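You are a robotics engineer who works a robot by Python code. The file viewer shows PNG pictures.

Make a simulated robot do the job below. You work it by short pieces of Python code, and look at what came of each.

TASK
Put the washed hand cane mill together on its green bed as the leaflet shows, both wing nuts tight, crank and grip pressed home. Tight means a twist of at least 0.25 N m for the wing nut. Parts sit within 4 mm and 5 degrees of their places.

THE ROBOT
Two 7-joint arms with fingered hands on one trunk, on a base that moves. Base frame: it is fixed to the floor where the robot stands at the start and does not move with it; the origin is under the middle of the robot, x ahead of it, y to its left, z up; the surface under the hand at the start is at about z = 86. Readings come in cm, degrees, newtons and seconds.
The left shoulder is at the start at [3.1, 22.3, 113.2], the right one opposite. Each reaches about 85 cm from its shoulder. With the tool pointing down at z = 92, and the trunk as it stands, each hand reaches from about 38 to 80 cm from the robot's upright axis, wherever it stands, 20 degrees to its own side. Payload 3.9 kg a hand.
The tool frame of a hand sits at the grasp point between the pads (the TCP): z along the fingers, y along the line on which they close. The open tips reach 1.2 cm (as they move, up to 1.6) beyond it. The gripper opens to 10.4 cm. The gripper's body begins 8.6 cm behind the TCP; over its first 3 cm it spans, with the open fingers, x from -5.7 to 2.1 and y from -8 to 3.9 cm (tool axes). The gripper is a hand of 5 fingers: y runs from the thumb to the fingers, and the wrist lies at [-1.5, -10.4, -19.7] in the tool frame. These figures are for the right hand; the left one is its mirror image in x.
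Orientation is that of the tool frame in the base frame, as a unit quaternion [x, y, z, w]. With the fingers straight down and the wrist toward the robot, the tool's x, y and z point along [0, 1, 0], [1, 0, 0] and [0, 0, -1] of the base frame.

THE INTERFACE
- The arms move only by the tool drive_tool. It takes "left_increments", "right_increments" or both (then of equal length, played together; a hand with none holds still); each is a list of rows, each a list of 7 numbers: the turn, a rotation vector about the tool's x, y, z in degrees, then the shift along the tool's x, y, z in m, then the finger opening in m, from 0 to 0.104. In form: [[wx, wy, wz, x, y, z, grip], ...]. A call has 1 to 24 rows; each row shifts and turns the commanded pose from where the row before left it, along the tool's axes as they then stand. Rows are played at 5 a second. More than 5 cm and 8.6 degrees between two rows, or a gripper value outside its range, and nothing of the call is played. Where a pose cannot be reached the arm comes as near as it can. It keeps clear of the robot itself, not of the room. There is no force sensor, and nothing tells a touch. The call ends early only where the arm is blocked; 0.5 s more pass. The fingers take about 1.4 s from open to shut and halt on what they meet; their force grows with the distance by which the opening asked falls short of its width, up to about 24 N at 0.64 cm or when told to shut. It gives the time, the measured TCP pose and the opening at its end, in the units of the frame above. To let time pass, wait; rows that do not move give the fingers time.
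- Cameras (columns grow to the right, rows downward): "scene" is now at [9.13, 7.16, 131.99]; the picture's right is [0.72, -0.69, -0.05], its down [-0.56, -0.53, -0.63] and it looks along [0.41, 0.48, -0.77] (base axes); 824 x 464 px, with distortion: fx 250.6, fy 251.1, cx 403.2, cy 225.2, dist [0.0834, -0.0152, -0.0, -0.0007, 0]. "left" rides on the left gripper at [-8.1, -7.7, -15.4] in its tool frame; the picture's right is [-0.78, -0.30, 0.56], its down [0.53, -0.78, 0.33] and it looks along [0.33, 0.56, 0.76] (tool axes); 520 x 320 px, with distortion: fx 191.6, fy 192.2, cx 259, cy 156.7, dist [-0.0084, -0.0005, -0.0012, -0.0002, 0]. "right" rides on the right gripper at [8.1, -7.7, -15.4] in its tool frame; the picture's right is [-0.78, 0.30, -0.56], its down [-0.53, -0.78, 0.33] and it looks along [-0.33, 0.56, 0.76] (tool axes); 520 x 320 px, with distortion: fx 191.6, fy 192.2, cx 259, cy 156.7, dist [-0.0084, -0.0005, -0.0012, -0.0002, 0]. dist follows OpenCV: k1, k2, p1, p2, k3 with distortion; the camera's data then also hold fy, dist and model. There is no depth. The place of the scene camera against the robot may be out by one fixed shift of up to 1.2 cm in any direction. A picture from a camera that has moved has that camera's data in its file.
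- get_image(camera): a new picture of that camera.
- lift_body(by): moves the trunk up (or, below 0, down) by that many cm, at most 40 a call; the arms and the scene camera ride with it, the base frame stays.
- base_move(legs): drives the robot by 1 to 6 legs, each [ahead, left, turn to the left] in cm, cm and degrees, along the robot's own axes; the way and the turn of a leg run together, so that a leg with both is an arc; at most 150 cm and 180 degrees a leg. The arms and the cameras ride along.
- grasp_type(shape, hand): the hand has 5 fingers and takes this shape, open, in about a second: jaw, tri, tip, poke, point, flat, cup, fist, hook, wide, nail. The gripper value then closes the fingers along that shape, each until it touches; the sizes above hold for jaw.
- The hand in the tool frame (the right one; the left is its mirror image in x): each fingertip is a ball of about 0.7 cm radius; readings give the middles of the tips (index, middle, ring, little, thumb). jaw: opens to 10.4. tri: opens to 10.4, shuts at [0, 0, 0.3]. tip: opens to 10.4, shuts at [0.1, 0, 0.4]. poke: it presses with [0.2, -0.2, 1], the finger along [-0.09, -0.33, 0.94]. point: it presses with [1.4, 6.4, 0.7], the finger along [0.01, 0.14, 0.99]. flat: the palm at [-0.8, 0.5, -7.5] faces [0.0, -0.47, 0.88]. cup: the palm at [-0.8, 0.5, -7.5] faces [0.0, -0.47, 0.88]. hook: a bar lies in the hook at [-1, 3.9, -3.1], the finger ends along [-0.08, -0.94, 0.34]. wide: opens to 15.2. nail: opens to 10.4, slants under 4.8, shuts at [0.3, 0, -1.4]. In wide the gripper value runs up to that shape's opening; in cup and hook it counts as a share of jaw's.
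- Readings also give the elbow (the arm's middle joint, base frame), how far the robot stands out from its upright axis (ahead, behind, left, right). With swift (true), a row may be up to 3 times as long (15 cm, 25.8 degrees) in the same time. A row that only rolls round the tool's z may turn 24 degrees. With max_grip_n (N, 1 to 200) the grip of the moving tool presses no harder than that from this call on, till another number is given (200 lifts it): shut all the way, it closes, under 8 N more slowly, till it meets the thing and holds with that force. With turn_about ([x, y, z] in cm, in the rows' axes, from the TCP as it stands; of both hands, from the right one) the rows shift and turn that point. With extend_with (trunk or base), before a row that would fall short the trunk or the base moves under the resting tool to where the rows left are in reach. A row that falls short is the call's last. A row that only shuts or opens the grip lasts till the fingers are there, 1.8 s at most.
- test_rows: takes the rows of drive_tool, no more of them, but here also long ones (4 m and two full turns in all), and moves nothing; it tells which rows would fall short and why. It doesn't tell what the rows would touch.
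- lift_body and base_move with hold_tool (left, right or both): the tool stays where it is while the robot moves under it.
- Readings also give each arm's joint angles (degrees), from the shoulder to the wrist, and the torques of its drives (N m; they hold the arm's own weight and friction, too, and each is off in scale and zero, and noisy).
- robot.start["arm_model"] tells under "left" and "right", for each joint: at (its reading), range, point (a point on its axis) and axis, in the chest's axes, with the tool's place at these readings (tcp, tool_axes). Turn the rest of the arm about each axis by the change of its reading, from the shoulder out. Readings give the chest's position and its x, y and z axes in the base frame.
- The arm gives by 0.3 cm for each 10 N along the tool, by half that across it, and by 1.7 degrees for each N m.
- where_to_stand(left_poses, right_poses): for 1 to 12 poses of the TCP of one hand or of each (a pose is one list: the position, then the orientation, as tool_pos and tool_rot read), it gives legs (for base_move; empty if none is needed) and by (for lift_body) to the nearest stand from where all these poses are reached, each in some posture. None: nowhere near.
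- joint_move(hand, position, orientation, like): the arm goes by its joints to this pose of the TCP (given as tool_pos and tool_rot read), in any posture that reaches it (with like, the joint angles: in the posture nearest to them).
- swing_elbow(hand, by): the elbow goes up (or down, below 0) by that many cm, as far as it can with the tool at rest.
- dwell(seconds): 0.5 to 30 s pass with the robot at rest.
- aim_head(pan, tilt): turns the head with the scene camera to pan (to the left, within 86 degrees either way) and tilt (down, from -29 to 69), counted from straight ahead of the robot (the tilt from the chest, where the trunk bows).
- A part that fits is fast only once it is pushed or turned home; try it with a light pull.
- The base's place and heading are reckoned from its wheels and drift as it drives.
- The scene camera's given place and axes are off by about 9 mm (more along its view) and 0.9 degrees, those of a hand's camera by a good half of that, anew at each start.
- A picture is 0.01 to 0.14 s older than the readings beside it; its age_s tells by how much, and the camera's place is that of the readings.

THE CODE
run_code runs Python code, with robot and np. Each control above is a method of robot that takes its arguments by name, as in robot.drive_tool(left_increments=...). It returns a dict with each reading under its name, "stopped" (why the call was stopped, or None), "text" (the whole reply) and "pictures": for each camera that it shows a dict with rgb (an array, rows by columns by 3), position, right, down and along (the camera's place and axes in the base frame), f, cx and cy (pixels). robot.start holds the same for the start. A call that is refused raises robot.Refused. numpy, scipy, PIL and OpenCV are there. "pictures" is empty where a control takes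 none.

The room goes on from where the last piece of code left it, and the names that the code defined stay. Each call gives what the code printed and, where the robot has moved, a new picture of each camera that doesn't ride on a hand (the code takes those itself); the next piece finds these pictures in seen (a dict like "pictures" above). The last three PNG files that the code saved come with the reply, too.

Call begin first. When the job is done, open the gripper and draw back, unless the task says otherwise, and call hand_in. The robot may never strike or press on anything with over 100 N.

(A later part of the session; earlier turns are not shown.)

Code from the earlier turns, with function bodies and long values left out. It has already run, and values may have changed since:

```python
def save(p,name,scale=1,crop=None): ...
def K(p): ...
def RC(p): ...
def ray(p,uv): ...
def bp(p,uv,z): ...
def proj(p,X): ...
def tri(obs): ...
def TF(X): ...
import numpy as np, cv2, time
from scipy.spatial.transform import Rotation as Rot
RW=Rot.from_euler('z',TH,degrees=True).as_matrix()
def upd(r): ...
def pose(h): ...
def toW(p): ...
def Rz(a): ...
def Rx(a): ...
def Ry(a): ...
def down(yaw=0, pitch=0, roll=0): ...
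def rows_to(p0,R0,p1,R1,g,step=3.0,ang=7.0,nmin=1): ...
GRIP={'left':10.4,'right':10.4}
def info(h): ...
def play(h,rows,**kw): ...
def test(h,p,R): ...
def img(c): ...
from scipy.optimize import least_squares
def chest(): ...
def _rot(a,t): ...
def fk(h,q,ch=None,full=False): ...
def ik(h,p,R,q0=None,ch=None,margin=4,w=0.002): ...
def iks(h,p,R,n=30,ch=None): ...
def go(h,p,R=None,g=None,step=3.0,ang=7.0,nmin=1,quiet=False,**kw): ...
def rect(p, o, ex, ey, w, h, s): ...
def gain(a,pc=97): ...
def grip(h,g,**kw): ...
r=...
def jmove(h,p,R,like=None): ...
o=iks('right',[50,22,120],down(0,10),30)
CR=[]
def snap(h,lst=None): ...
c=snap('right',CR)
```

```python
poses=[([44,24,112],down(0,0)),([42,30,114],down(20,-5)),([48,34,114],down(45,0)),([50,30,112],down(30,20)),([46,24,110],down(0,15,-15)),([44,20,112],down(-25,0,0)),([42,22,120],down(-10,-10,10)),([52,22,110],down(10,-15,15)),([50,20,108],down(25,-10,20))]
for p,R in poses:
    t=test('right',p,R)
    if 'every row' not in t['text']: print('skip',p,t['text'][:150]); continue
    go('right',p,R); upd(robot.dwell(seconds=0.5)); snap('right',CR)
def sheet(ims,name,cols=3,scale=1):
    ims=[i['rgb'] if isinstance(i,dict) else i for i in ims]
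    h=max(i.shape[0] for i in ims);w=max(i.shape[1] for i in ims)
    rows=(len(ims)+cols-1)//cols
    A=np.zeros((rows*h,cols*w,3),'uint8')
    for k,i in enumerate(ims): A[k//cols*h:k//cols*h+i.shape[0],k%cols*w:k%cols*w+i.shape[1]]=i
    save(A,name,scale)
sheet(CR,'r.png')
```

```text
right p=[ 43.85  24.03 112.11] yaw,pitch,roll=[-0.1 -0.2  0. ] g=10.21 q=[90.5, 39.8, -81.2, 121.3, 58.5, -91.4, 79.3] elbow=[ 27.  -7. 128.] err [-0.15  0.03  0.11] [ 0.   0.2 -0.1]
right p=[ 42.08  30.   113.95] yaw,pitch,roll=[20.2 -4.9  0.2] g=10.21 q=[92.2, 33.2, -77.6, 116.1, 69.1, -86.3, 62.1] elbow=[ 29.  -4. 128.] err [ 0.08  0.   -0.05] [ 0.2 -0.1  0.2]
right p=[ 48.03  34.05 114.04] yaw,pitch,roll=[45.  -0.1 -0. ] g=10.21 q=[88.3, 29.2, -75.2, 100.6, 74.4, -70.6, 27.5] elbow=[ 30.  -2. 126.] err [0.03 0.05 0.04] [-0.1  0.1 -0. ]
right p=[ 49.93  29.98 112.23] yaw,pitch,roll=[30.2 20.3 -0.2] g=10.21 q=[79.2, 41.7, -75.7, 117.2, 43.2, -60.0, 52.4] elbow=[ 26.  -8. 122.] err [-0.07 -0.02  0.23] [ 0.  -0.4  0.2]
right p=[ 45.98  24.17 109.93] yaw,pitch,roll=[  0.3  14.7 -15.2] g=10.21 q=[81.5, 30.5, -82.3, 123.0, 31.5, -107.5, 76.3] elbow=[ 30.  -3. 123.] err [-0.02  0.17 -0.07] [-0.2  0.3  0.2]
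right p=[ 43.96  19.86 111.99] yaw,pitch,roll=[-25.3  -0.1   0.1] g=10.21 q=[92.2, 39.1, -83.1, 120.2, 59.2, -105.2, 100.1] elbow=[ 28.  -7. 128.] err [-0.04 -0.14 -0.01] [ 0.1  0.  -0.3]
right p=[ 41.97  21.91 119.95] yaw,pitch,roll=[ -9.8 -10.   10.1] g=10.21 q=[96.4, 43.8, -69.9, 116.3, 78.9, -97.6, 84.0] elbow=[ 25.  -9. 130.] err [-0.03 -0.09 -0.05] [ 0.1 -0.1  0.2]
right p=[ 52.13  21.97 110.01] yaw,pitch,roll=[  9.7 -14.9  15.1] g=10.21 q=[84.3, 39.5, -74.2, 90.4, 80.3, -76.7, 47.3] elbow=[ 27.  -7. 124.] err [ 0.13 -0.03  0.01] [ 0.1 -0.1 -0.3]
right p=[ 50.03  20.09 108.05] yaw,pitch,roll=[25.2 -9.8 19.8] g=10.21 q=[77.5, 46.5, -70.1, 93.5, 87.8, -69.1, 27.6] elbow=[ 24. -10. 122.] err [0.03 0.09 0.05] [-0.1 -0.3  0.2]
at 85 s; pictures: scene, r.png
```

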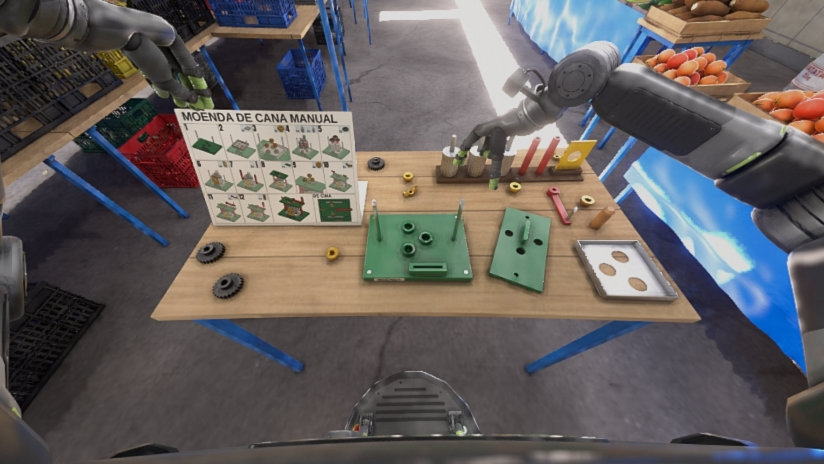

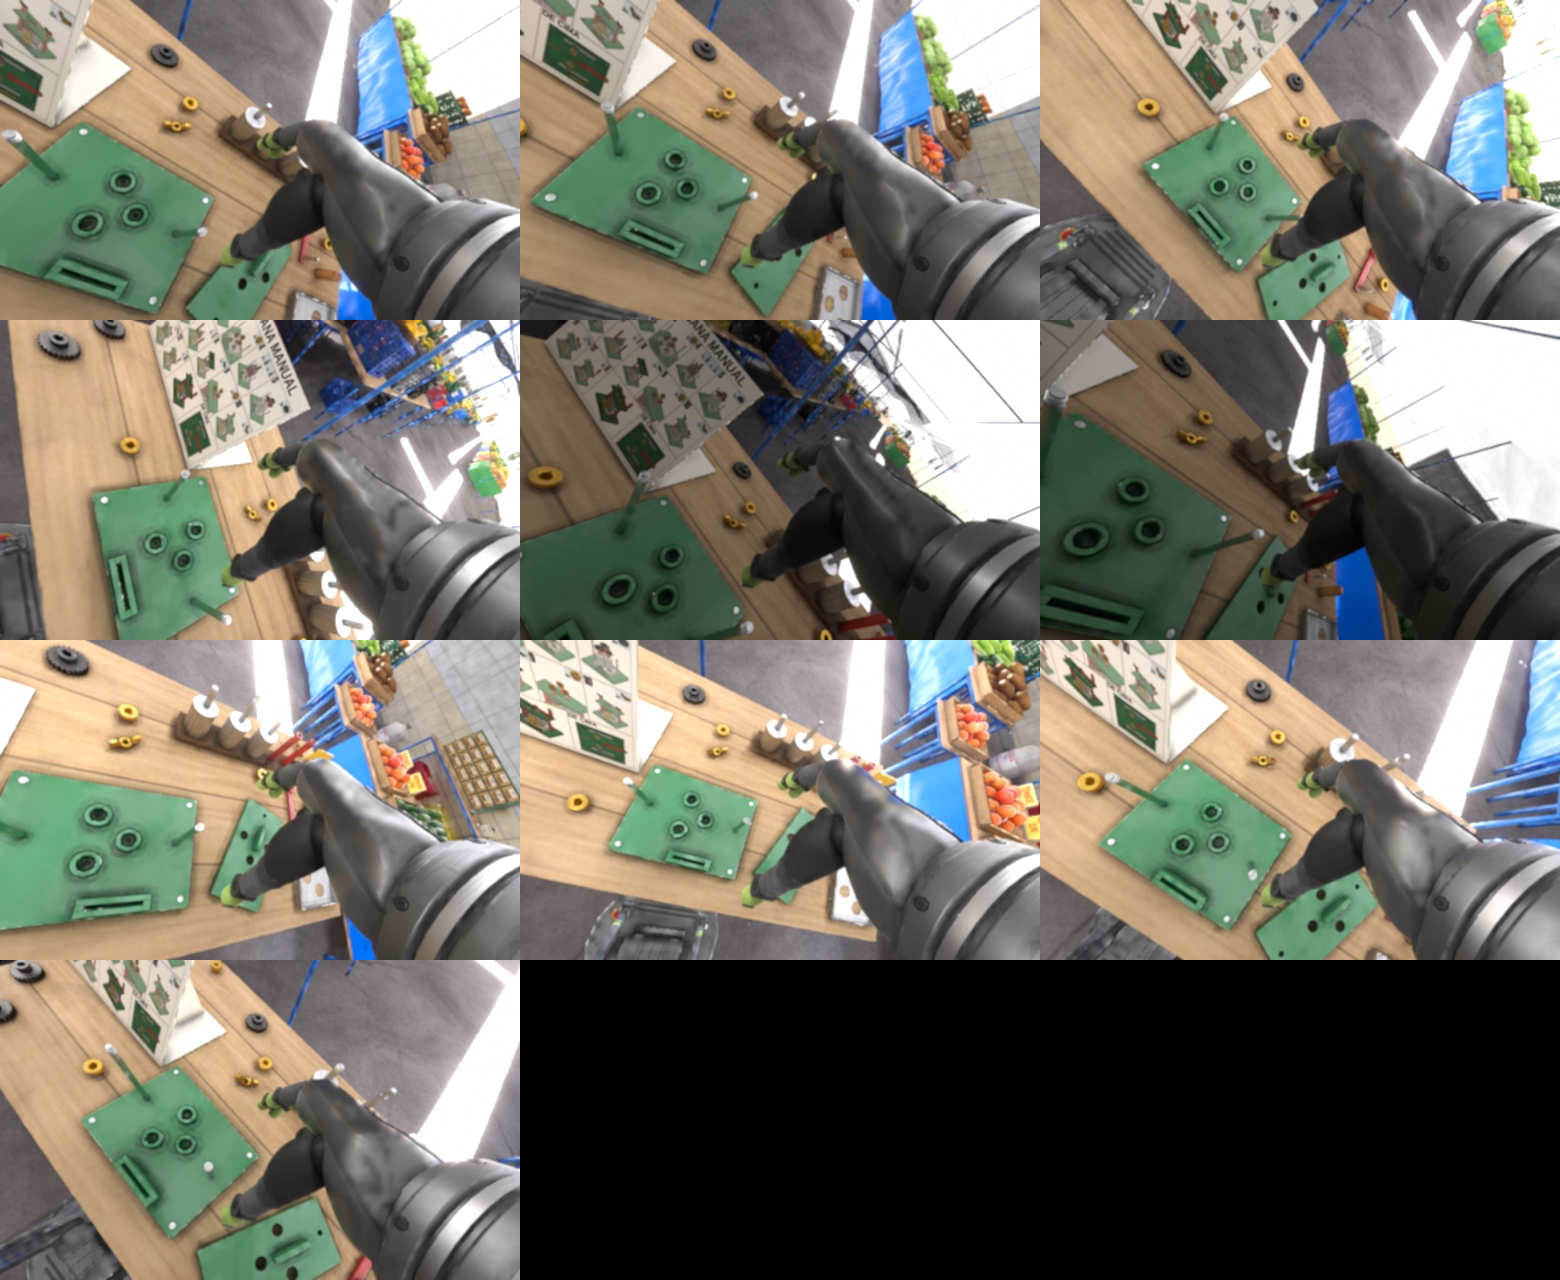

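```python
def blob(c,X,rad=0.55,search=7,chan=0):
    # bright blob near projection of X
    uv=proj(c,X); H,W=c['rgb'].shape[:2]
    if ((X-c['position'])@c['along'])<2 or not(5<uv[0]<W-6 and 5<uv[1]<H-6): return None
    r=np.mean([np.linalg.norm(proj(c,X+d)-uv) for d in ([rad,0,0],[0,rad,0])])
    A=c['rgb'].astype(float); I=np.minimum(A[...,0],A[...,2])
    G=cv2.GaussianBlur(I,(0,0),max(.8,r*.6))-cv2.GaussianBlur(I,(0,0),max(1.6,r*1.6))
    x0,y0=int(round(uv[0])),int(round(uv[1]))
    ys,xs=np.mgrid[max(0,y0-search):min(H,y0+search+1),max(0,x0-search):min(W,x0+search+1)]
    k=np.argmax(G[ys,xs]);x,y=xs.flat[k],ys.flat[k]
    n=int(np.ceil(r*1.3+1.5))
    if x<n or y<n or x>=W-n or y>=H-n:return None
    ys,xs=np.mgrid[y-n:y+n+1,x-n:x+n+1];P_=I[ys,xs]
    bg=np.percentile(P_,25);pk=P_[n-1:n+2,n-1:n+2].max()
    if pk-bg<25:return None
    m=(P_>bg+.45*(pk-bg)).astype('uint8');nl,lab=cv2.connectedComponents(m,connectivity=4)
    m=lab==lab[n,n]
    if lab[n,n]==0 or m[0].any() or m[-1].any() or m[:,0].any() or m[:,-1].any():return None
    w=np.where(cv2.dilate(m.astype('uint8'),np.ones((3,3)))>0,np.clip((P_-bg)/(pk-bg)-.3,0,.5),0)
    # surroundings must be green
    sur=A[ys,xs][~(cv2.dilate(m.astype('uint8'),np.ones((3,3)))>0)]
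    if np.median(sur[:,1]-sur[:,0])<10:return None
    return np.array([(w*xs).sum(),(w*ys).sum()])/w.sum()
SC0=np.array([tri([(CR[1],a),(CR[7],b),(CR[9],c_)])[0] for a,b,c_ in [((30,197),(101,203),(92,160)),((186,262),(209,231),(172,265)),((224,180),(231,163),(249,195)),((126,115),(137,131),(176,112))]])
print(SC0)
def detect(lst,SC):
    obs=[]
    for i,c in enumerate(lst):
        for j,X in enumerate(SC):
            uv=blob(c,X)
            if uv is not None: obs.append((i,j,uv))
    return obs
obsR=detect(CR,SC0)
def corr(c,x):
    q=dict(c);R=RC(c);q['position']=c['position']+R@x[:3]
    R2=R@Rot.from_rotvec(x[3:6],degrees=True).as_matrix()
    q['right'],q['down'],q['along']=R2.T
    return q
def res(x):
    cs=[corr(c,x[:6]) for c in CR];S=x[6:].reshape(-1,3)
    return np.r_[np.concatenate([proj(cs[i],S[j])-uv for i,j,uv in obsR]),x[:3]*.3,x[3:6]*.3]
x0=np.r_[np.zeros(6),SC0.ravel()]
print(len(obsR),np.sqrt(np.mean(res(x0)**2)))
f=least_squares(res,x0,loss='soft_l1',f_scale=.5);print(f.x[:6],f.x[6:].reshape(-1,3),np.sqrt(np.mean(f.fun**2)))
for (i,j,uv),e in zip(obsR,f.fun[:-6].reshape(-1,2)):print(i,j,e,end=' | ')
cov=np.linalg.inv(f.jac.T@f.jac)*np.mean(f.fun**2);print(np.sqrt(np.diag(cov)))
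```

```text
[[37.09 44.53 88.61]
 [36.59 21.22 89.1 ]
 [54.18 20.68 87.51]
 [54.16 43.65 89.6 ]]
33 1.834169225819943
[ 0.74  0.06 -0.01 -0.12 -0.15 -0.04] [[37.06 44.7  87.74]
 [36.51 20.54 87.77]
 [54.31 20.11 87.84]
 [54.9  44.29 87.72]] 0.3433159162840747
0 1 [ 0.16 -0.44] | 0 2 [-0.11 -0.19] | 0 3 [-0.   -0.16] | 1 0 [ 0.04 -0.48] | 1 1 [ 0.29 -0.28] | 1 2 [ 0.22 -0.14] | 1 3 [0.   0.01] | 2 0 [-1.37 -0.07] | 2 1 [-0.85  0.16] | 2 2 [-0.21 -0.02] | 2 3 [-0.83 -0.22] | 3 0 [0.24 0.26] | 3 2 [ 0.22 -0.38] | 3 3 [0.3  0.08] | 4 2 [-0.26  0.51] | 4 3 [-0.2   0.48] | 5 2 [ 0.13 -0.3 ] | 5 3 [ 0.25 -0.25] | 6 1 [-0.17  0.42] | 6 2 [-0.04  0.32] | 6 3 [-0.06  0.24] | 7 0 [-0.05 -0.15] | 7 1 [0.19 0.03] | 7 2 [ 0.24 -0.18] | 7 3 [-0.17 -0.3 ] | 8 0 [0.22 0.85] | 8 1 [0.23 0.59] | 8 2 [0.08 0.61] | 8 3 [0.11 0.77] | 9 0 [-0.14 -0.02] | 9 1 [-0.18 -0.33] | 9 2 [-0.02 -0.15] | 9 3 [ 0.1  -0.15] | [0.2  0.18 0.09 0.17 0.21 0.2  0.06 0.08 0.14 0.07 0.07 0.19 0.09 0.08 0.15 0.11 0.1  0.13]
at 85 s; pictures: none, as the robot has not moved
```

```python
go('right',[48,10,116],down(10,0))
go('right',[42,-8,116],down(0,0))
upd(robot.grasp_type(shape='tri',hand='left'));GRIP['left']=10.4
print(info('left'))
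o=iks('left',[44,48,122],down(0,0),20)
for a,q,el in o: print(round(a),q.round(0),el.round(0))
r=upd(robot.swing_elbow(hand='left',by=10));print(info('left'))
```

```text
right p=[ 47.87   9.79 116.02] yaw,pitch,roll=[10.2 -0.1  0.2] g=10.21 q=[86.8, 60.2, -68.5, 111.8, 71.3, -79.7, 40.9] elbow=[ 19. -15. 126.] err [-0.13 -0.21  0.02] [0.2 0.1 0.2]
right p=[ 42.19  -7.88 115.88] yaw,pitch,roll=[ 0.1  0.3 -0.1] g=10.21 q=[81.0, 86.5, -63.7, 111.7, 79.7, -72.6, 26.2] elbow=[  5. -20. 127.] err [ 0.19  0.12 -0.12] [-0.1 -0.3  0.1]
left p=[ 46.17  65.81 125.18] yaw,pitch,roll=[-0.4  9.7  0.3] g=9.9 q=[64.6, 51.3, -20.6, 115.3, 56.9, -105.9, 33.0] elbow=[ 20.  82. 119.]
28 [ 120.   43.  -97.  116. -100.   82. -106.] [ 22.  78. 139.]
9 [  89.   38.  -59.  116. -114.  106. -114.] [ 27.  76. 127.]
4 [  85.   35.  -53.  116.   62. -111.   64.] [ 28.  74. 125.]
4 [ -38.  143.   57.  116.  -90.   63. -105.] [ 18.  75. 147.]
4 [-38. 143.  57. 116.  90. -63.  75.] [ 18.  75. 147.]
4 [-38. 143.  57. 116.  90. -63.  75.] [ 18.  75. 147.]
4 [-38. 143.  57. 116.  90. -63.  75.] [ 18.  75. 147.]
4 [ 156.   25. -143.  116.  102.  -45.   73.] [ 14.  70. 154.]
4 [ -38.  143.   57.  116.  -90.   63. -105.] [ 18.  75. 147.]
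4 [ -38.  143.   57.  116.  -90.   63. -105.] [ 18.  75. 147.]
4 [-38. 143.  57. 116.  90. -63.  75.] [ 18.  75. 147.]
4 [-38. 143.  57. 116.  90. -63.  75.] [ 18.  75. 147.]
left p=[ 46.11  65.82 125.23] yaw,pitch,roll=[-0.3  9.7  0.3] g=9.81 q=[96.2, 68.8, -65.3, 115.3, 71.8, -83.5, 43.7] elbow=[ 14.  87. 129.]
at 91 s; pictures: scene
```

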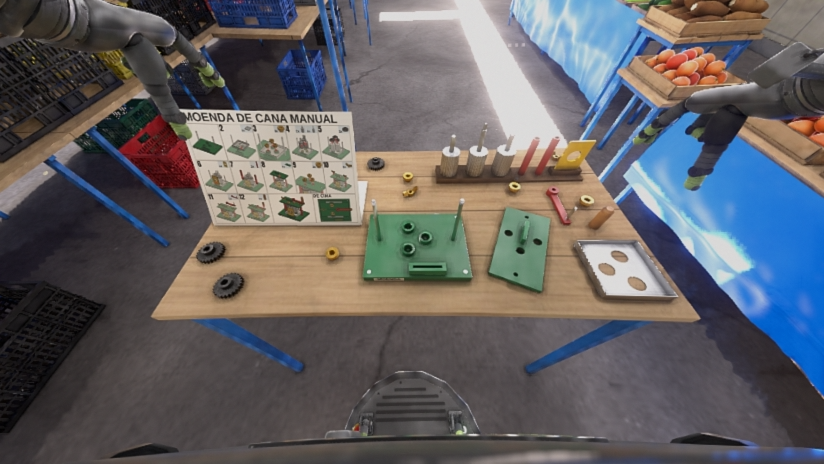

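```python
CMD={}
def sync(h): CMD[h]=pose(h)
sync('left');sync('right')
def mv(h,p=None,R=None,g=None,step=3.0,ang=7.0,nmin=1,quiet=False,d=None,**kw):
    p0,R0=CMD[h]
    if R is None:R=R0
    if p is None:p=p0
    p=np.array(p,float)
    if d is not None:p=p+np.array(d,float)
    if g is not None:GRIP[h]=g
    r=play(h,rows_to(p0,R0,p,R,GRIP[h],step,ang,nmin),**kw)
    CMD[h]=(p,R)
    p1,R1=pose(h)
    if r['stopped'] or 'short' in r['text']:
        print('!!',r['text'][:400]); sync(h)
    if not quiet:
        print(info(h),'err',np.round(p1-p,2),np.round(Rot.from_matrix(R1@R.T).as_rotvec(degrees=True),1))
    return r
def ok(h,p,R):
    t=test(h,p,R)['text']
    if 'every row' not in t: print('NOT OK',np.round(p,1),t[:260]);return False
    return True
CL=[]
poses=[([44,46,120],down(0,0)),([44,42,112],down(0,0)),([42,35,114],down(-20,-5)),([48,31,114],down(-45,0)),([48,34,112],down(-30,15)),([45,41,110],down(0,10,10)),([44,44,112],down(25,0,0)),([42,42,120],down(10,-10,-10)),([49,42,112],down(-10,-15,-15)),([48,42,109],down(-25,-10,-20)),([44,36,110],down(-60,-10,-10))]
for p,R in poses:
    if not ok('left',p,R): continue
    mv('left',p,R); upd(robot.dwell(seconds=0.5)); snap('left',CL)
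sheet(CL,'l.png')
```

```text
left p=[ 43.87  46.21 119.83] yaw,pitch,roll=[-0.2 -0.   0. ] g=9.81 q=[97.8, 38.9, -73.9, 117.0, 68.6, -96.9, 73.2] elbow=[ 27.  76. 131.] err [-0.13  0.21 -0.17] [ 0.   0.  -0.2]
left p=[ 43.94  42.03 111.74] yaw,pitch,roll=[-0.2  0.   0.2] g=9.81 q=[89.5, 33.4, -80.1, 118.6, 57.3, -94.0, 80.9] elbow=[ 29.  73. 127.] err [-0.06  0.03 -0.26] [ 0.2 -0.  -0.2]
left p=[ 41.91  35.24 113.91] yaw,pitch,roll=[-20.   -5.1   0.1] g=9.81 q=[91.5, 25.1, -77.0, 112.2, 67.1, -88.8, 64.7] elbow=[ 31.  69. 128.] err [-0.09  0.24 -0.09] [ 0.2  0.1 -0. ]
left p=[ 47.99  31.17 113.85] yaw,pitch,roll=[-45.1   0.1  -0.2] g=9.81 q=[88.1, 22.1, -75.1, 96.8, 71.9, -71.5, 30.0] elbow=[ 31.  68. 126.] err [-0.01  0.17 -0.15] [-0.2  0.1 -0.1]
left p=[ 47.86  34.2  111.78] yaw,pitch,roll=[-29.8  15.    0. ] g=9.81 q=[80.8, 31.2, -77.2, 114.4, 44.3, -68.4, 56.2] elbow=[ 29.  72. 123.] err [-0.14  0.2  -0.22] [ 0.  -0.   0.2]
left p=[ 44.91  41.05 109.86] yaw,pitch,roll=[0.4 9.8 9.6] g=9.81 q=[82.6, 25.7, -81.8, 119.5, 38.4, -105.1, 80.6] elbow=[ 31.  69. 124.] err [-0.09  0.05 -0.14] [-0.4  0.2  0.3]
left p=[ 43.89  44.23 111.8 ] yaw,pitch,roll=[25.1 -0.1 -0.4] g=9.81 q=[93.0, 29.2, -84.0, 115.8, 59.7, -107.1, 104.7] elbow=[ 30.  71. 129.] err [-0.11  0.23 -0.2 ] [-0.4 -0.1  0.1]
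left p=[ 42.02  42.11 119.87] yaw,pitch,roll=[ 10.1 -10.3  -9.8] g=9.81 q=[99.8, 34.8, -74.4, 112.9, 78.8, -96.9, 89.8] elbow=[ 28.  74. 132.] err [ 0.02  0.11 -0.13] [0.1 0.4 0.1]
left p=[ 48.84  42.15 111.81] yaw,pitch,roll=[-10.2 -15.1 -15.2] g=9.81 q=[87.8, 35.1, -76.0, 95.9, 80.2, -78.7, 56.7] elbow=[ 28.  75. 126.] err [-0.16  0.15 -0.19] [-0.2  0.1 -0.2]
left p=[ 48.05  42.1  108.84] yaw,pitch,roll=[-25.  -10.1 -20.4] g=9.81 q=[80.5, 39.3, -73.3, 97.5, 83.9, -68.7, 39.6] elbow=[ 27.  76. 123.] err [ 0.05  0.1  -0.16] [-0.3  0.3  0.1]
left p=[ 43.86  36.12 109.84] yaw,pitch,roll=[-59.9 -10.2  -9.8] g=9.81 q=[83.2, 27.8, -74.0, 94.4, 90.5, -75.3, 8.9] elbow=[ 30.  70. 124.] err [-0.14  0.12 -0.16] [ 0.2 -0.1  0.1]
at 112 s; pictures: scene, l.png
```

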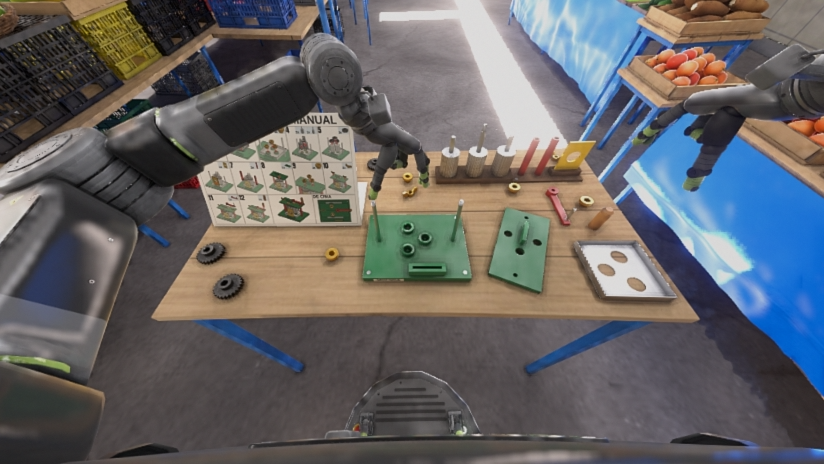

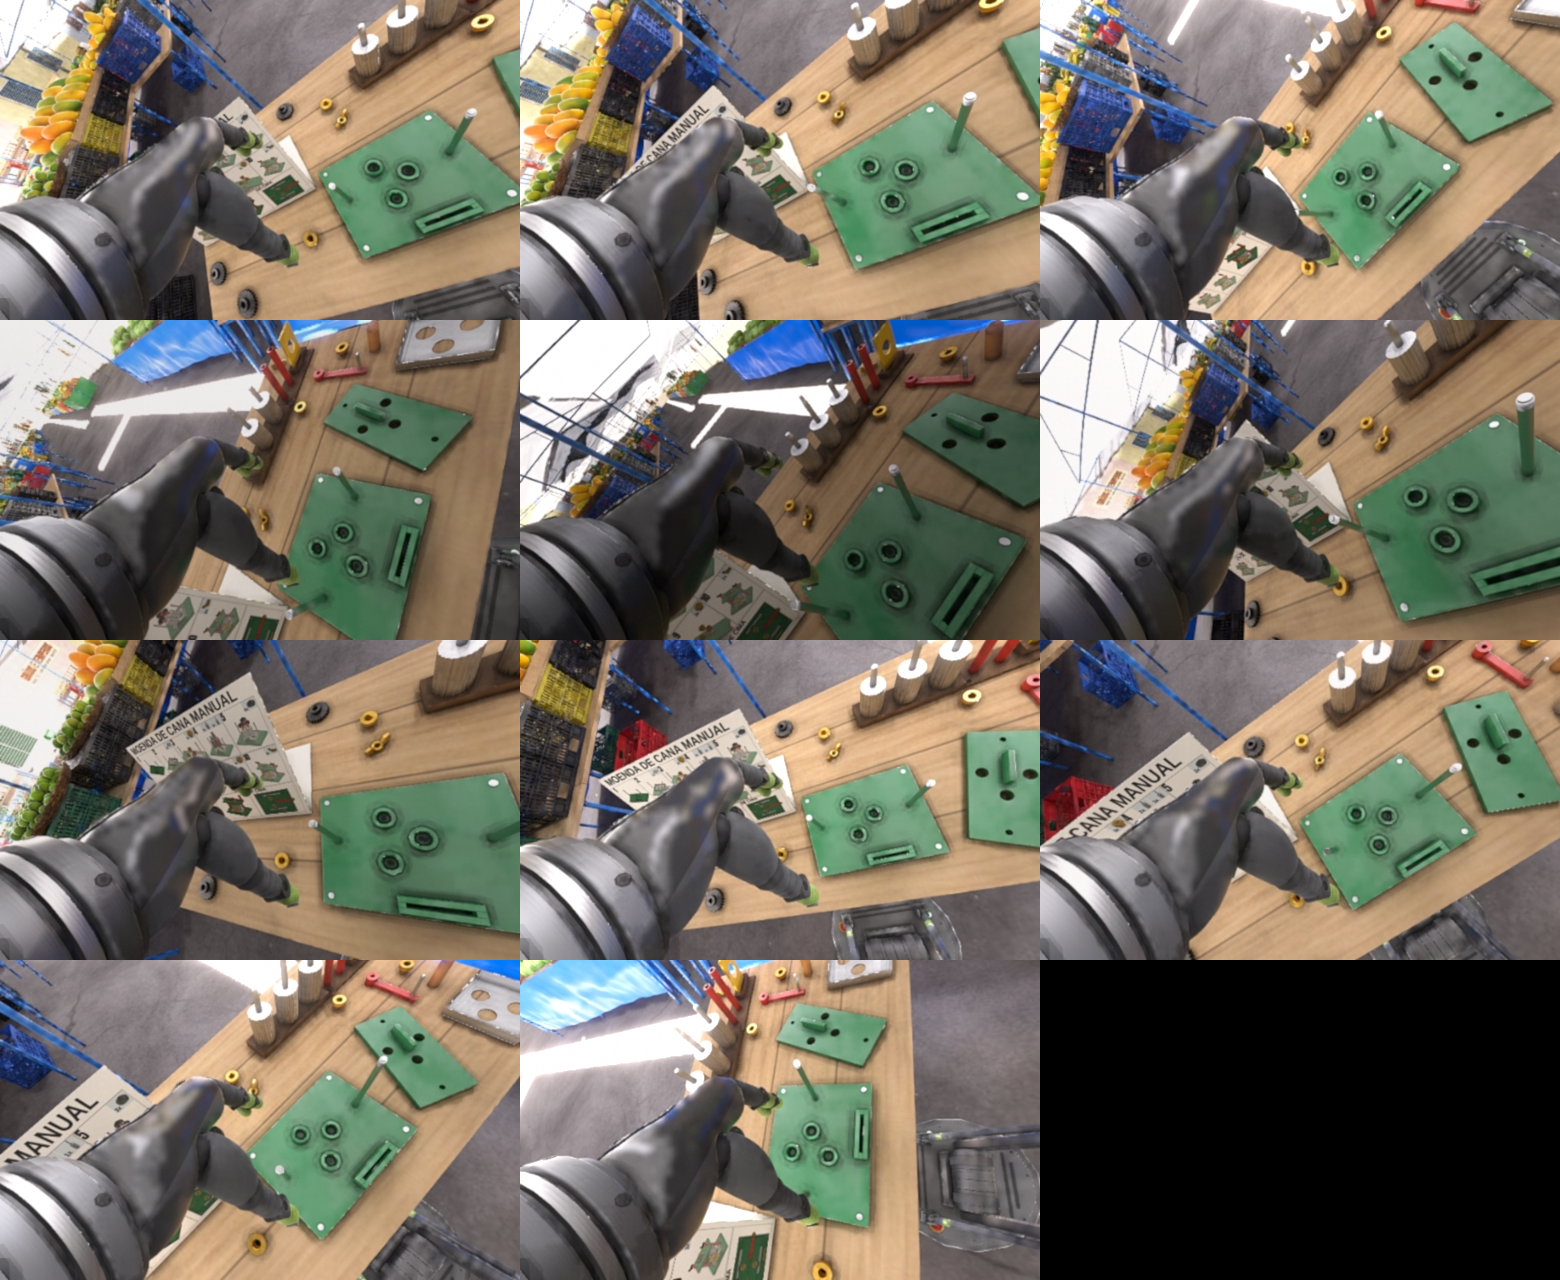

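```python
SC=f.x[6:].reshape(-1,3)
obsL=detect(CL,SC);print(len(obsL))
# nominal mount from many readings
NOM={}
for h,L in(('left',CL),('right',CR)):
    t=np.mean([c['tR'].T@(c['position']-c['tp']) for c in L],0)
    M=Rot.from_matrix([c['tR'].T@RC(c) for c in L]).mean().as_matrix()
    NOM[h]=(t,M);print(t,M.T.round(4).tolist())
def withpose(c,p,R):
    t,M=NOM[c['h']];q=dict(c);q['position']=np.array(p)+R@t;q['right'],q['down'],q['along']=(R@M).T;return q
off=np.mean([c['tp']-np.array(p) for c,(p,R) in zip(CL,poses)],0);print(off)
offR=Rot.from_matrix([R.T@c['tR'] for c,(p,R) in zip(CL,poses)]).mean();print(offR.as_rotvec(degrees=True))
for w in (0,.5,1):
    CLw=[]
    for c,(p,R) in zip(CL,poses):
        Rc=R@offR.as_matrix(); Rm=RC(c)@NOM['left'][1].T
        Rw=Rm@Rot.from_rotvec(w*Rot.from_matrix(Rm.T@Rc).as_rotvec()).as_matrix()
        CLw.append(withpose(c,(1-w)*c['tp']+w*(np.array(p)+off),Rw))
    def res(x):
        cs=[corr(c,x[:6]) for c in CLw];S=x[6:].reshape(-1,3)
        return np.r_[np.concatenate([proj(cs[i],S[j])-uv for i,j,uv in obsL]),x[:3]*.3,x[3:6]*.3]
    g=least_squares(res,np.r_[np.zeros(6),SC.ravel()],loss='soft_l1',f_scale=.5);print(w,g.x[:6],g.x[6:],np.sqrt(np.mean(g.fun**2)))
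```

```text
39
[ -8.08  -7.64 -15.45] [[-0.7765, -0.296, 0.5563], [0.5346, -0.7768, 0.3328], [0.3336, 0.5558, 0.7614]]
[  8.07  -7.68 -15.39] [[-0.7761, 0.2961, -0.5567], [-0.5348, -0.7768, 0.3324], [-0.334, 0.5558, 0.7613]]
[-0.05  0.15 -0.17]
[ 0.06 -0.08 -0.06]
0 [-0.39  0.37  0.29 -0.08 -0.14  0.07] [36.98 44.55 88.24 36.48 20.64 87.89 54.13 20.35 88.01 54.43 44.2  88.28] 0.2834343858088887
0.5 [-0.27  0.32  0.1  -0.12 -0.4   0.17] [36.92 44.61 88.23 36.44 20.63 87.82 54.13 20.36 87.99 54.49 44.3  88.23] 0.3093503894823376
1 [-0.13  0.27 -0.11 -0.13 -0.67  0.33] [36.88 44.65 88.28 36.41 20.6  87.75 54.14 20.34 87.97 54.56 44.38 88.19] 0.44290734553196526
at 112 s; pictures: none, as the robot has not moved
```

```python
def screws(b):
    u,v,z,a,w,d=b
    L=np.array([[-d/2,w/2,0],[-d/2,-w/2,0],[d/2,-w/2,0],[d/2,w/2,0]])
    return L@Rz(a).T+[u,v,z]
def jitter(c,j):
    # perturb tool pose about the wrist-ish point
    q=dict(c);Rj=Rot.from_rotvec(j[3:],degrees=True).as_matrix()
    q['position']=c['tp']+Rj@(c['position']-c['tp'])+j[:3]
    q['right'],q['down'],q['along']=(Rj@RC(c)).T;return q
def fitall(sp=0.04,sr=0.1,lr=False):
    nR,nL=len(CR),len(CL)
    def res(x):
        J=x[24:].reshape(-1,6);S=screws(x[12:18]);S2=screws(x[12:18]+np.r_[x[18:22],0,0])
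        cr=[corr(jitter(c,J[i]),x[:6]) for i,c in enumerate(CR)];cl=[corr(jitter(c,J[nR+i]),x[6:12]) for i,c in enumerate(CL)]
        return np.r_[np.concatenate([proj(cr[i],S[j])-uv for i,j,uv in obsR])/.15,np.concatenate([proj(cl[i],S2[j])-uv for i,j,uv in obsL])/.15,x[:12]/.4,x[18:24]/(1 if lr else .001),(J/[sp,sp,sp,sr,sr,sr]).ravel()]
    x0=np.r_[np.zeros(12),45.6,32.4,87.9,-1,24,17.8,np.zeros(6),np.zeros(6*(nR+nL))]
    f=least_squares(res,x0);n=2*(len(obsR)+len(obsL))
    sd=np.sqrt(np.diag(np.linalg.inv(f.jac.T@f.jac)))
    print('R',f.x[:6],sd[:6],'\nL',f.x[6:12],sd[6:12],'\nbed',f.x[12:22],sd[12:22],'pix',np.sqrt(np.mean(f.fun[:n]**2))*.15,'jit',f.x[24:].reshape(-1,6).std(0),'chi',2*f.cost,n)
    return f.x
xa=fitall(); xb=fitall(lr=True)
J=xa[24:].reshape(-1,6)
CRc=[corr(jitter(c,J[i]),xa[:6]) for i,c in enumerate(CR)];CLc=[corr(jitter(c,J[len(CR)+i]),xa[6:12]) for i,c in enumerate(CL)]
def top(c,ctr,z,w,s=40,h=None):
    h=h or w
    return rect(c,[ctr[0]+h/2,ctr[1]+w/2,z],[0,-1,0],[-1,0,0],w,h,s)
sheet([top(c,(45.6,32.4),87.9,30,17,24) for c in (CRc[0],CRc[3],CRc[6],CLc[1],CLc[4],CLc[10])],'a.png')
```

```text
R [ 0.59  0.09  0.02 -0.05 -0.2  -0.22] [0.08 0.08 0.07 0.1  0.1  0.11] 
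L [-0.37  0.16  0.19 -0.21 -0.21  0.22] [0.07 0.08 0.07 0.09 0.09 0.1 ] 
bed [45.57 32.45 88.01 -1.14 23.97 17.67 -0.    0.    0.    0.  ] [0.04 0.04 0.08 0.11 0.06 0.04 0.   0.   0.   0.  ] pix 0.1107973899975519 jit [0.04 0.03 0.02 0.07 0.08 0.07] chi 154.7400304964387 144
R [ 0.58  0.15  0.16 -0.12 -0.13 -0.06] [0.09 0.1  0.09 0.11 0.1  0.14] 
L [-0.41  0.18  0.13 -0.27 -0.24  0.15] [0.08 0.08 0.08 0.11 0.1  0.14] 
bed [45.62 32.38 87.94 -1.34 23.93 17.64 -0.11  0.13  0.2   0.3 ] [0.06 0.06 0.09 0.16 0.06 0.04 0.07 0.08 0.12 0.22] pix 0.10941304898429118 jit [0.03 0.03 0.02 0.07 0.08 0.07] chi 143.90267182436295 144
at 112 s; pictures: a.png
```

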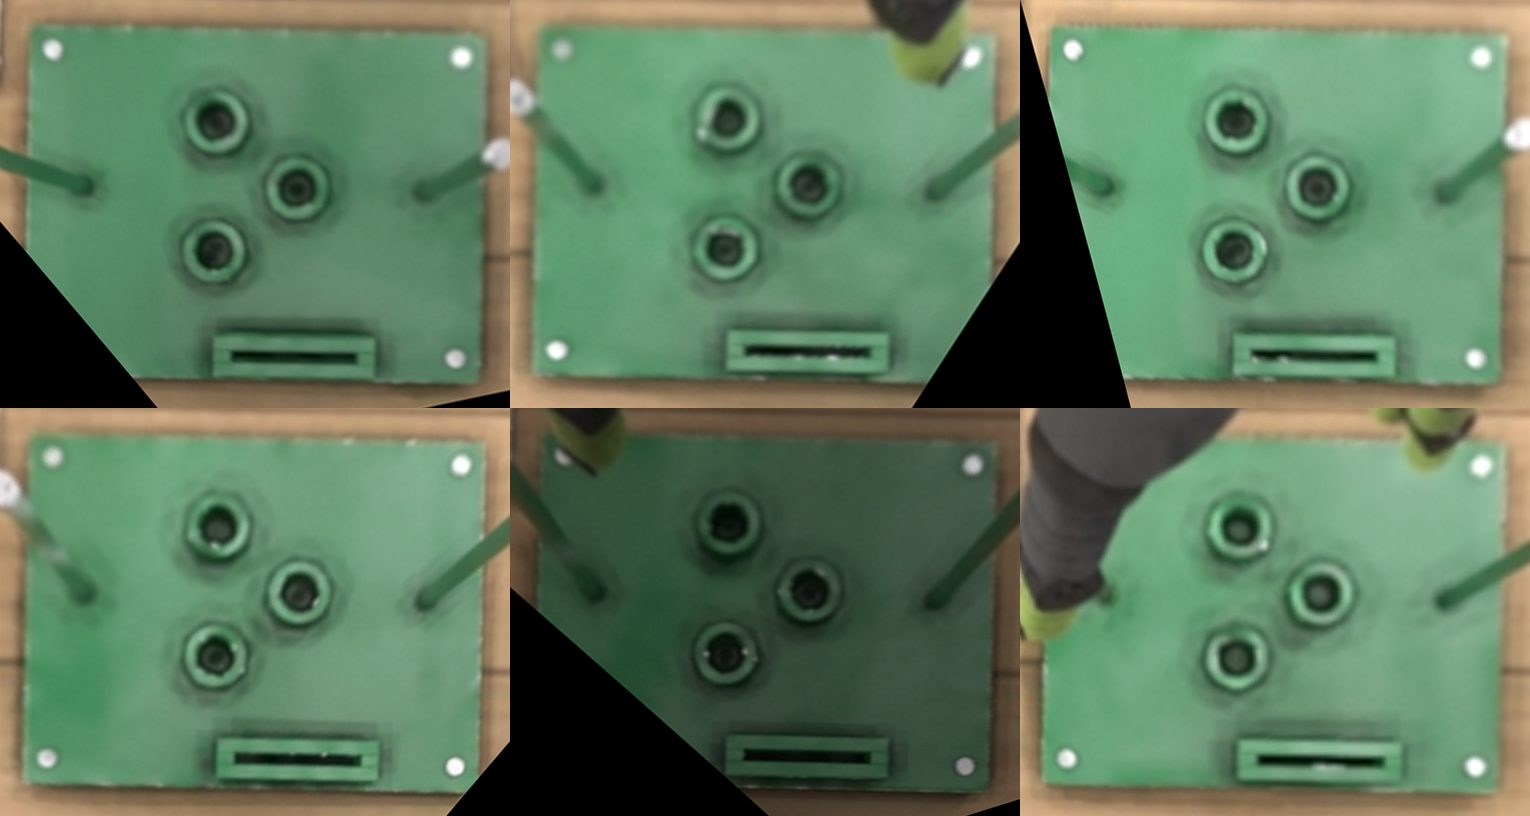

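```python
CAL={'right':xa[:6],'left':xa[6:12]}
BED=xa[12:18].copy()
def snap(h,lst=None):
    c=img(h); p,R=pose(h); c['tp']=p;c['tR']=R;c['h']=h
    c=corr(c,CAL[h])
    if lst is not None: lst.append(c)
    return c
def samp(c,X,I=None):
    uv=proj(c,X.reshape(-1,3)).astype('f')
    I=c['rgb'].astype('f') if I is None else I
    n=len(uv); 
    out=cv2.remap(I,uv[:,0].reshape(X.shape[0],-1),uv[:,1].reshape(X.shape[0],-1),cv2.INTER_CUBIC)
    return out.reshape(X.shape[:-1]+I.shape[2:])
def circ_edges(c,ctr,r,sign,feat,dr=0.35,n=36,angs=None):
    a=np.radians(np.arange(n)*360/n if angs is None else angs);rr=np.linspace(r-dr,r+dr,29)
    D=np.c_[np.cos(a),np.sin(a),0*a]
    X=np.array(ctr)+D[:,None,:]*rr[None,:,None]
    I=feat(c['rgb'].astype('f')).astype('f')
    v=samp(c,X,I);g=sign*np.gradient(v,axis=1)
    k=np.argmax(g,1);okk=(k>0)&(k<28);gm=g.max(1)
    okk&=gm>0.4*np.median(gm)
    out=[]
    for i in np.where(okk)[0]:
        y0,y1,y2=g[i,k[i]-1:k[i]+2];dk=.5*(y0-y2)/(y0-2*y1+y2-1e-9)
        out.append(np.array(ctr)+D[i]*(rr[k[i]]+dk*(rr[1]-rr[0])))
    return proj(c,np.array(out)) if len(out)>0 else np.zeros((0,2))
def fitcirc(cs,ctr,r,sign,feat,dr=.35,fixz=False,fixr=False,it=3,angs=None):
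    x=np.r_[ctr,r].astype(float)
    for k in range(it):
        E=[(c,circ_edges(c,x[:3],x[3],sign,feat,dr,angs=angs)) for c in cs]
        E=[(c['position'],ray(c,e)) for c,e in E if len(e)>4]
        def res(y):
            o=[]
            for p,d in E:
                Q=p+d*((y[2]-p[2])/d[:,2])[:,None];o.append(np.linalg.norm(Q[:,:2]-y[:2],axis=1)-y[3])
            return np.r_[np.concatenate(o),1e2*fixz*(y[2]-ctr[2]),1e2*fixr*(y[3]-r)]
        f=least_squares(res,x,loss='cauchy',f_scale=.06);x=f.x
    return x,np.median(np.abs(f.fun))
fG=lambda A:A[...,1]
ALL=CRc+CLc
for nm,ctr in (('back',(50.7,34.8,89.2)),('front',(43.1,34.9,89.2)),('right',(46.7,30.0,89.2))):
    print(nm,fitcirc(ALL,ctr,1.05,1,fG),fitcirc(ALL,ctr,1.7,-1,fG))
def avg(cs,ctr,z,w,s,h=None):
    L=[]
    for c in cs:
        a=top(c,ctr,z,w,s,h).astype('f');m=a.sum(2)>0
        a=a*110/np.median(a[m][:,1]);a[~m]=np.nan;L.append(a)
    return np.clip(np.nan_to_num(np.nanmedian(L,0)),0,255).astype('uint8')
sheet([avg(ALL,(44,32.4),z,16,32,20) for z in (88,88.6,89,89.4,89.8,90.2)],'a.png')
```

```text
back (array([50.19, 34.54, 89.14,  1.09]), np.float64(0.05202252995824963)) (array([50.18, 34.54, 89.16,  1.71]), np.float64(0.03739077018361936))
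front (array([42.79, 34.69, 89.13,  1.1 ]), np.float64(0.051066538175739806)) (array([42.77, 34.68, 89.16,  1.71]), np.float64(0.03529108521644453))
right (array([46.37, 29.92, 89.21,  1.1 ]), np.float64(0.04591268721143371)) (array([46.38, 29.92, 89.18,  1.71]), np.float64(0.032077431517782085))
at 112 s; pictures: a.png
```

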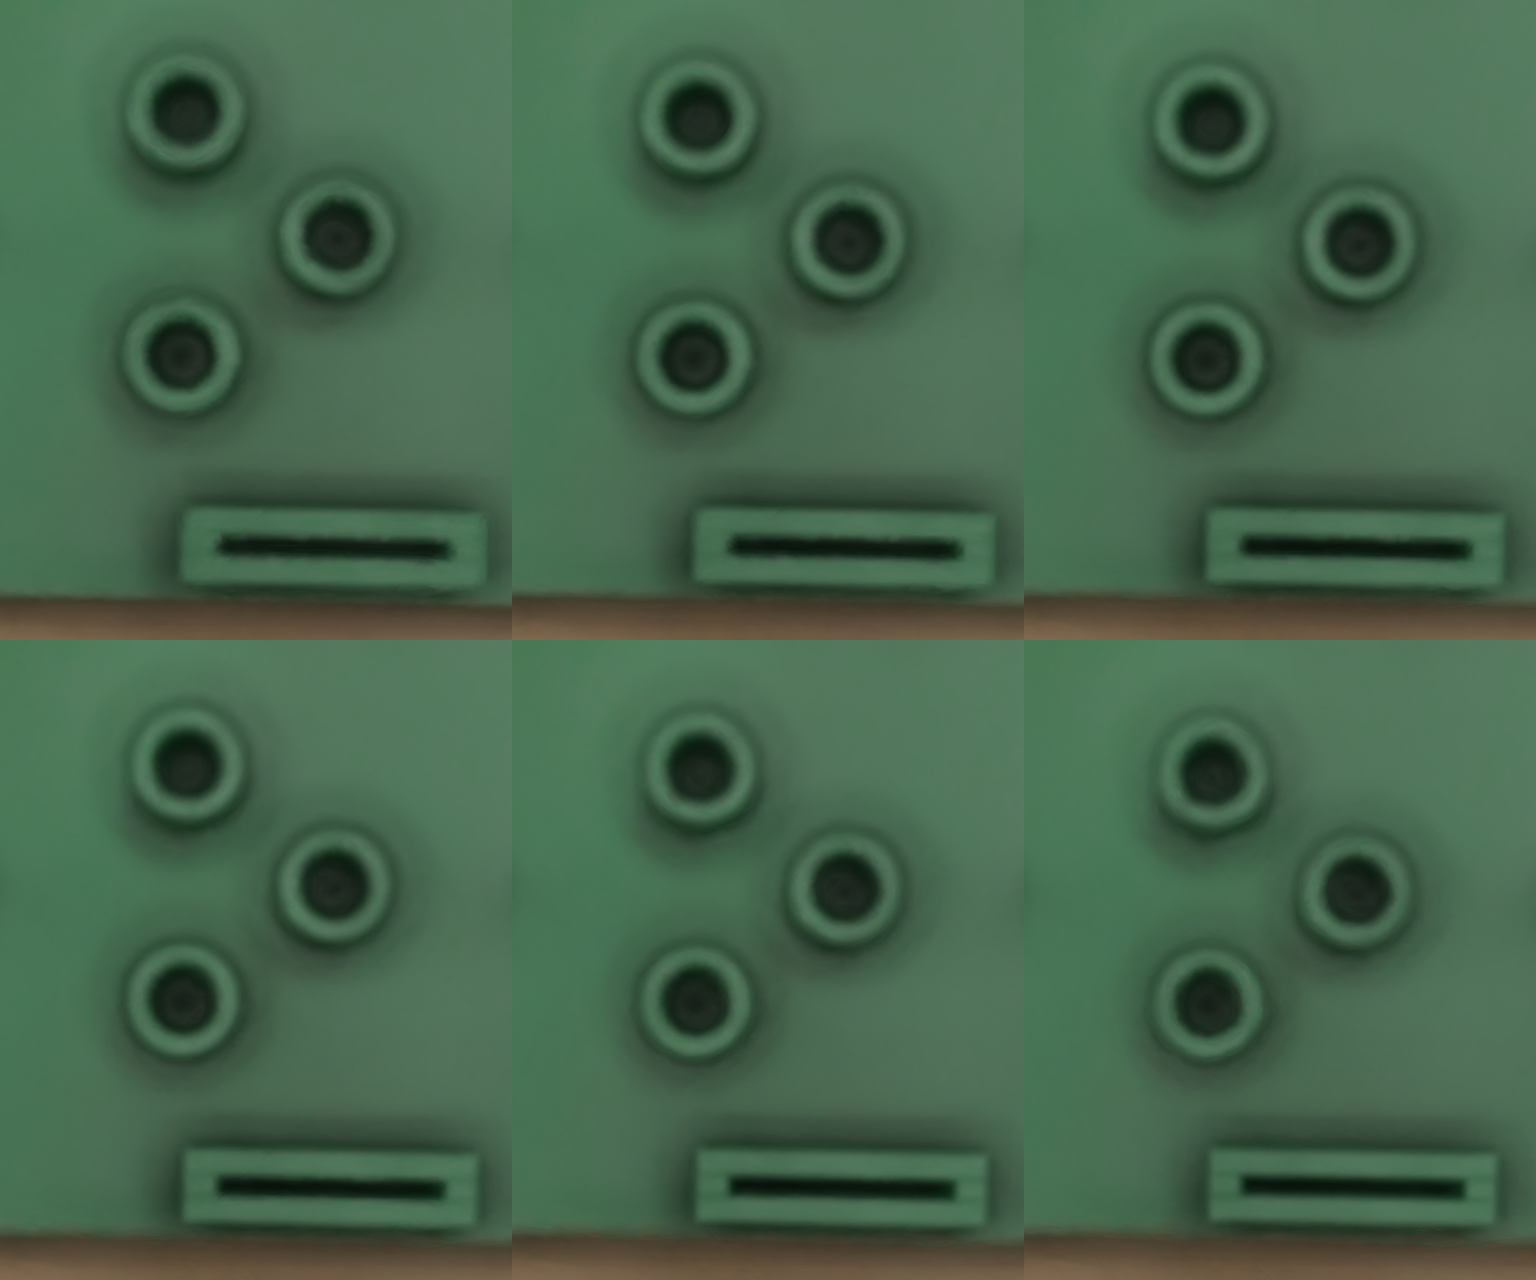

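```python
def B2W(l,b=None):
    b=BED if b is None else b
    return np.array(l,float)@Rz(b[3]).T+b[:3]
def W2B(X,b=None):
    b=BED if b is None else b
    return (np.array(X,float)-b[:3])@Rz(b[3])
BOSS={k:W2B(v) for k,v in dict(back=(50.185,34.54,89.16),front=(42.78,34.685,89.16),right=(46.375,29.92,89.16)).items()}
print(BOSS)
fW=lambda A:np.minimum(A[...,0],A[...,2])
print(tri([(CRc[1],(88,107)),(CRc[7],(107,141)),(CLc[0],(331,186)),(CLc[8],(290,212))]))
print(tri([(CRc[1],(232,195)),(CRc[7],(227,181)),(CLc[0],(471,113)),(CLc[8],(416,128))]))
mv('left',[42,52,118],down(-15,0))
mv('right',[42,-8,116],down(0,0))
V=[]
for p,R in [([42,-22,106],down(0,0)),([50,-24,104],down(10,-10,10)),([58,-20,108],down(0,0)),([54,-8,106],down(0,-5)),([46,-2,104],down(10,0))]:
    if ok('right',p,R): mv('right',p,R); snap('right',V)
sheet(V,'r.png')
```

```text
{'back': array([4.58, 2.18, 1.15]), 'front': array([-2.83,  2.17,  1.15]), 'right': array([ 0.86, -2.52,  1.15])}
(array([ 46.4 ,  42.17, 103.32]), [array([-1.78, -0.44]), array([-0.37,  0.06]), array([ 1.97, -0.66]), array([-1.55, -0.28])])
(array([ 46.16,  22.32, 102.64]), [array([0.38, 0.93]), array([-0.56, -0.75]), array([0.65, 0.31]), array([-0.28, -0.4 ])])
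left p=[ 41.91  52.31 117.74] yaw,pitch,roll=[-14.8  -0.2  -0.2] g=9.81 q=[92.8, 55.3, -70.8, 123.4, 74.0, -84.4, 52.1] elbow=[ 20.  83. 128.] err [-0.09  0.31 -0.26] [-0.1  0.2  0.2]
right p=[ 42.06  -8.13 115.83] yaw,pitch,roll=[ 0.2 -0.2  0.1] g=10.21 q=[76.8, 86.5, -59.1, 111.2, 80.2, -73.4, 25.6] elbow=[  5. -20. 127.] err [ 0.06 -0.13 -0.17] [0.1 0.2 0.2]
right p=[ 42.01 -22.04 105.87] yaw,pitch,roll=[ 0.2 -0.2  0.1] g=10.21 q=[65.0, 92.7, -67.9, 90.4, 92.7, -50.3, -2.5] elbow=[  1. -21. 127.] err [ 0.01 -0.04 -0.13] [0.1 0.2 0.2]
right p=[ 50.1  -24.19 103.87] yaw,pitch,roll=[ 10.2 -10.2  10.5] g=10.21 q=[77.0, 62.7, -66.9, 39.3, 100.3, -75.5, -32.9] elbow=[ 17. -16. 124.] err [ 0.1  -0.19 -0.13] [0.5 0.3 0.1]
right p=[ 58.05 -20.09 107.96] yaw,pitch,roll=[ 0.2 -0.4 -0. ] g=10.21 q=[79.8, 61.5, -69.7, 54.9, 85.0, -60.1, -9.1] elbow=[ 18. -16. 125.] err [ 0.05 -0.09 -0.04] [-0.   0.4  0.2]
right p=[ 54.    -8.06 105.91] yaw,pitch,roll=[-0.2 -5.2 -0.1] g=10.21 q=[76.3, 65.5, -72.0, 84.0, 73.5, -64.6, 19.6] elbow=[ 16. -17. 124.] err [-0.   -0.06 -0.09] [-0.1  0.2 -0.2]
right p=[ 45.87  -1.98 104.01] yaw,pitch,roll=[ 9.9 -0.1  0.5] g=10.21 q=[71.3, 78.6, -73.2, 110.3, 70.9, -55.7, 26.3] elbow=[  9. -19. 124.] err [-0.13  0.02  0.01] [ 0.4  0.2 -0.1]
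at 123 s; pictures: scene, r.png
```

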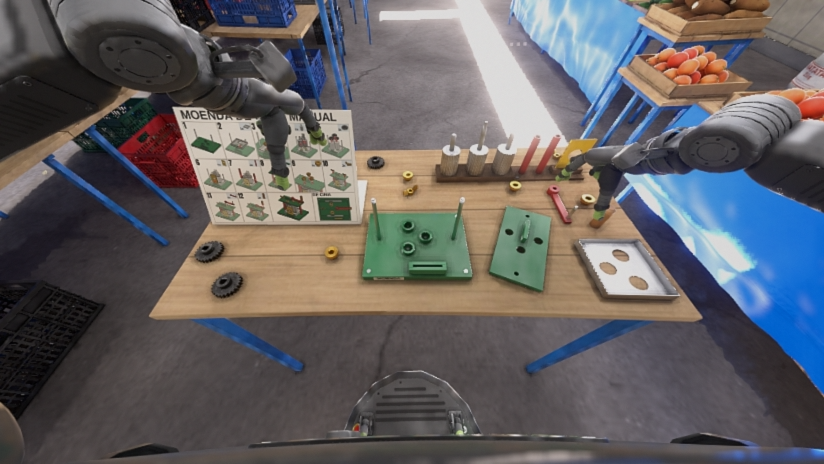

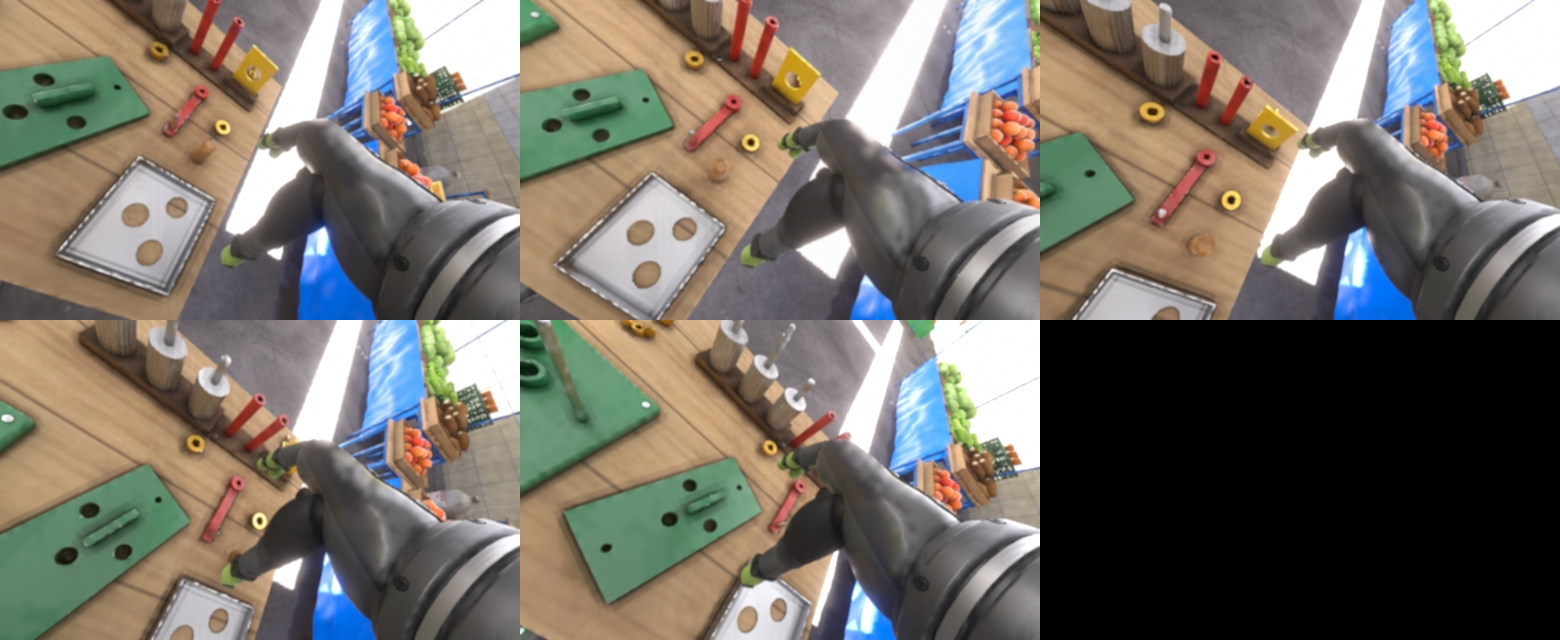

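```python
fS=lambda A:A[...,2]-A[...,0]
TH_=[]
for uv in [(134,214),(177,207),(149,252)]:
    X=bp(V[0],uv,86.2); r_=fitcirc(V[:2],X,1.9,1,fS,dr=.5); print(X,r_);TH_.append(r_[0])
TH_=np.array(TH_);print([np.linalg.norm(TH_[i,:2]-TH_[j,:2]) for i,j in((0,1),(0,2),(1,2))])
for a,b in [((141,157),(134,173)),((58,257),(35,264)),((214,202),(205,227)),((166,294),(141,323))]:
    print(tri([(V[0],a),(V[1],b)]))
sheet([top(V[0],(40,-17),86.2,22,34),top(V[1],(40,-17),86.2,22,34),top(V[0],(40,-17),88,22,34),top(V[1],(40,-17),88,22,34)],'a.png',2)
save(V[1],'b.png',6,(20,150,230,320))
```

```text
[ 37.83 -13.85  86.2 ] (array([ 37.89, -14.06,  85.56,   1.72]), np.float64(0.03171799134304398))
[ 41.46 -18.84  86.2 ] (array([ 41.52, -18.89,  85.7 ,   1.71]), np.float64(0.04678911818859488))
[ 34.06 -18.62  86.2 ] (array([ 34.03, -18.77,  85.54,   1.72]), np.float64(0.03517744550978785))
[np.float64(6.04637699471258), np.float64(6.092578326469736), np.float64(7.498485894724109)]
(array([45.64, -9.78, 87.09]), [array([0.23, 0.42]), array([-0.19, -0.41])])
(array([30.36, -9.45, 87.27]), [array([-0.9 , -1.56]), array([0.49, 1.68])])
(array([ 45.07, -24.13,  86.71]), [array([-0.16, -0.26]), array([0.12, 0.34])])
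(array([ 29.59, -24.66,  83.66]), [array([0.88, 1.27]), array([-0.52, -1.67])])
at 123 s; pictures: a.png, b.png
```

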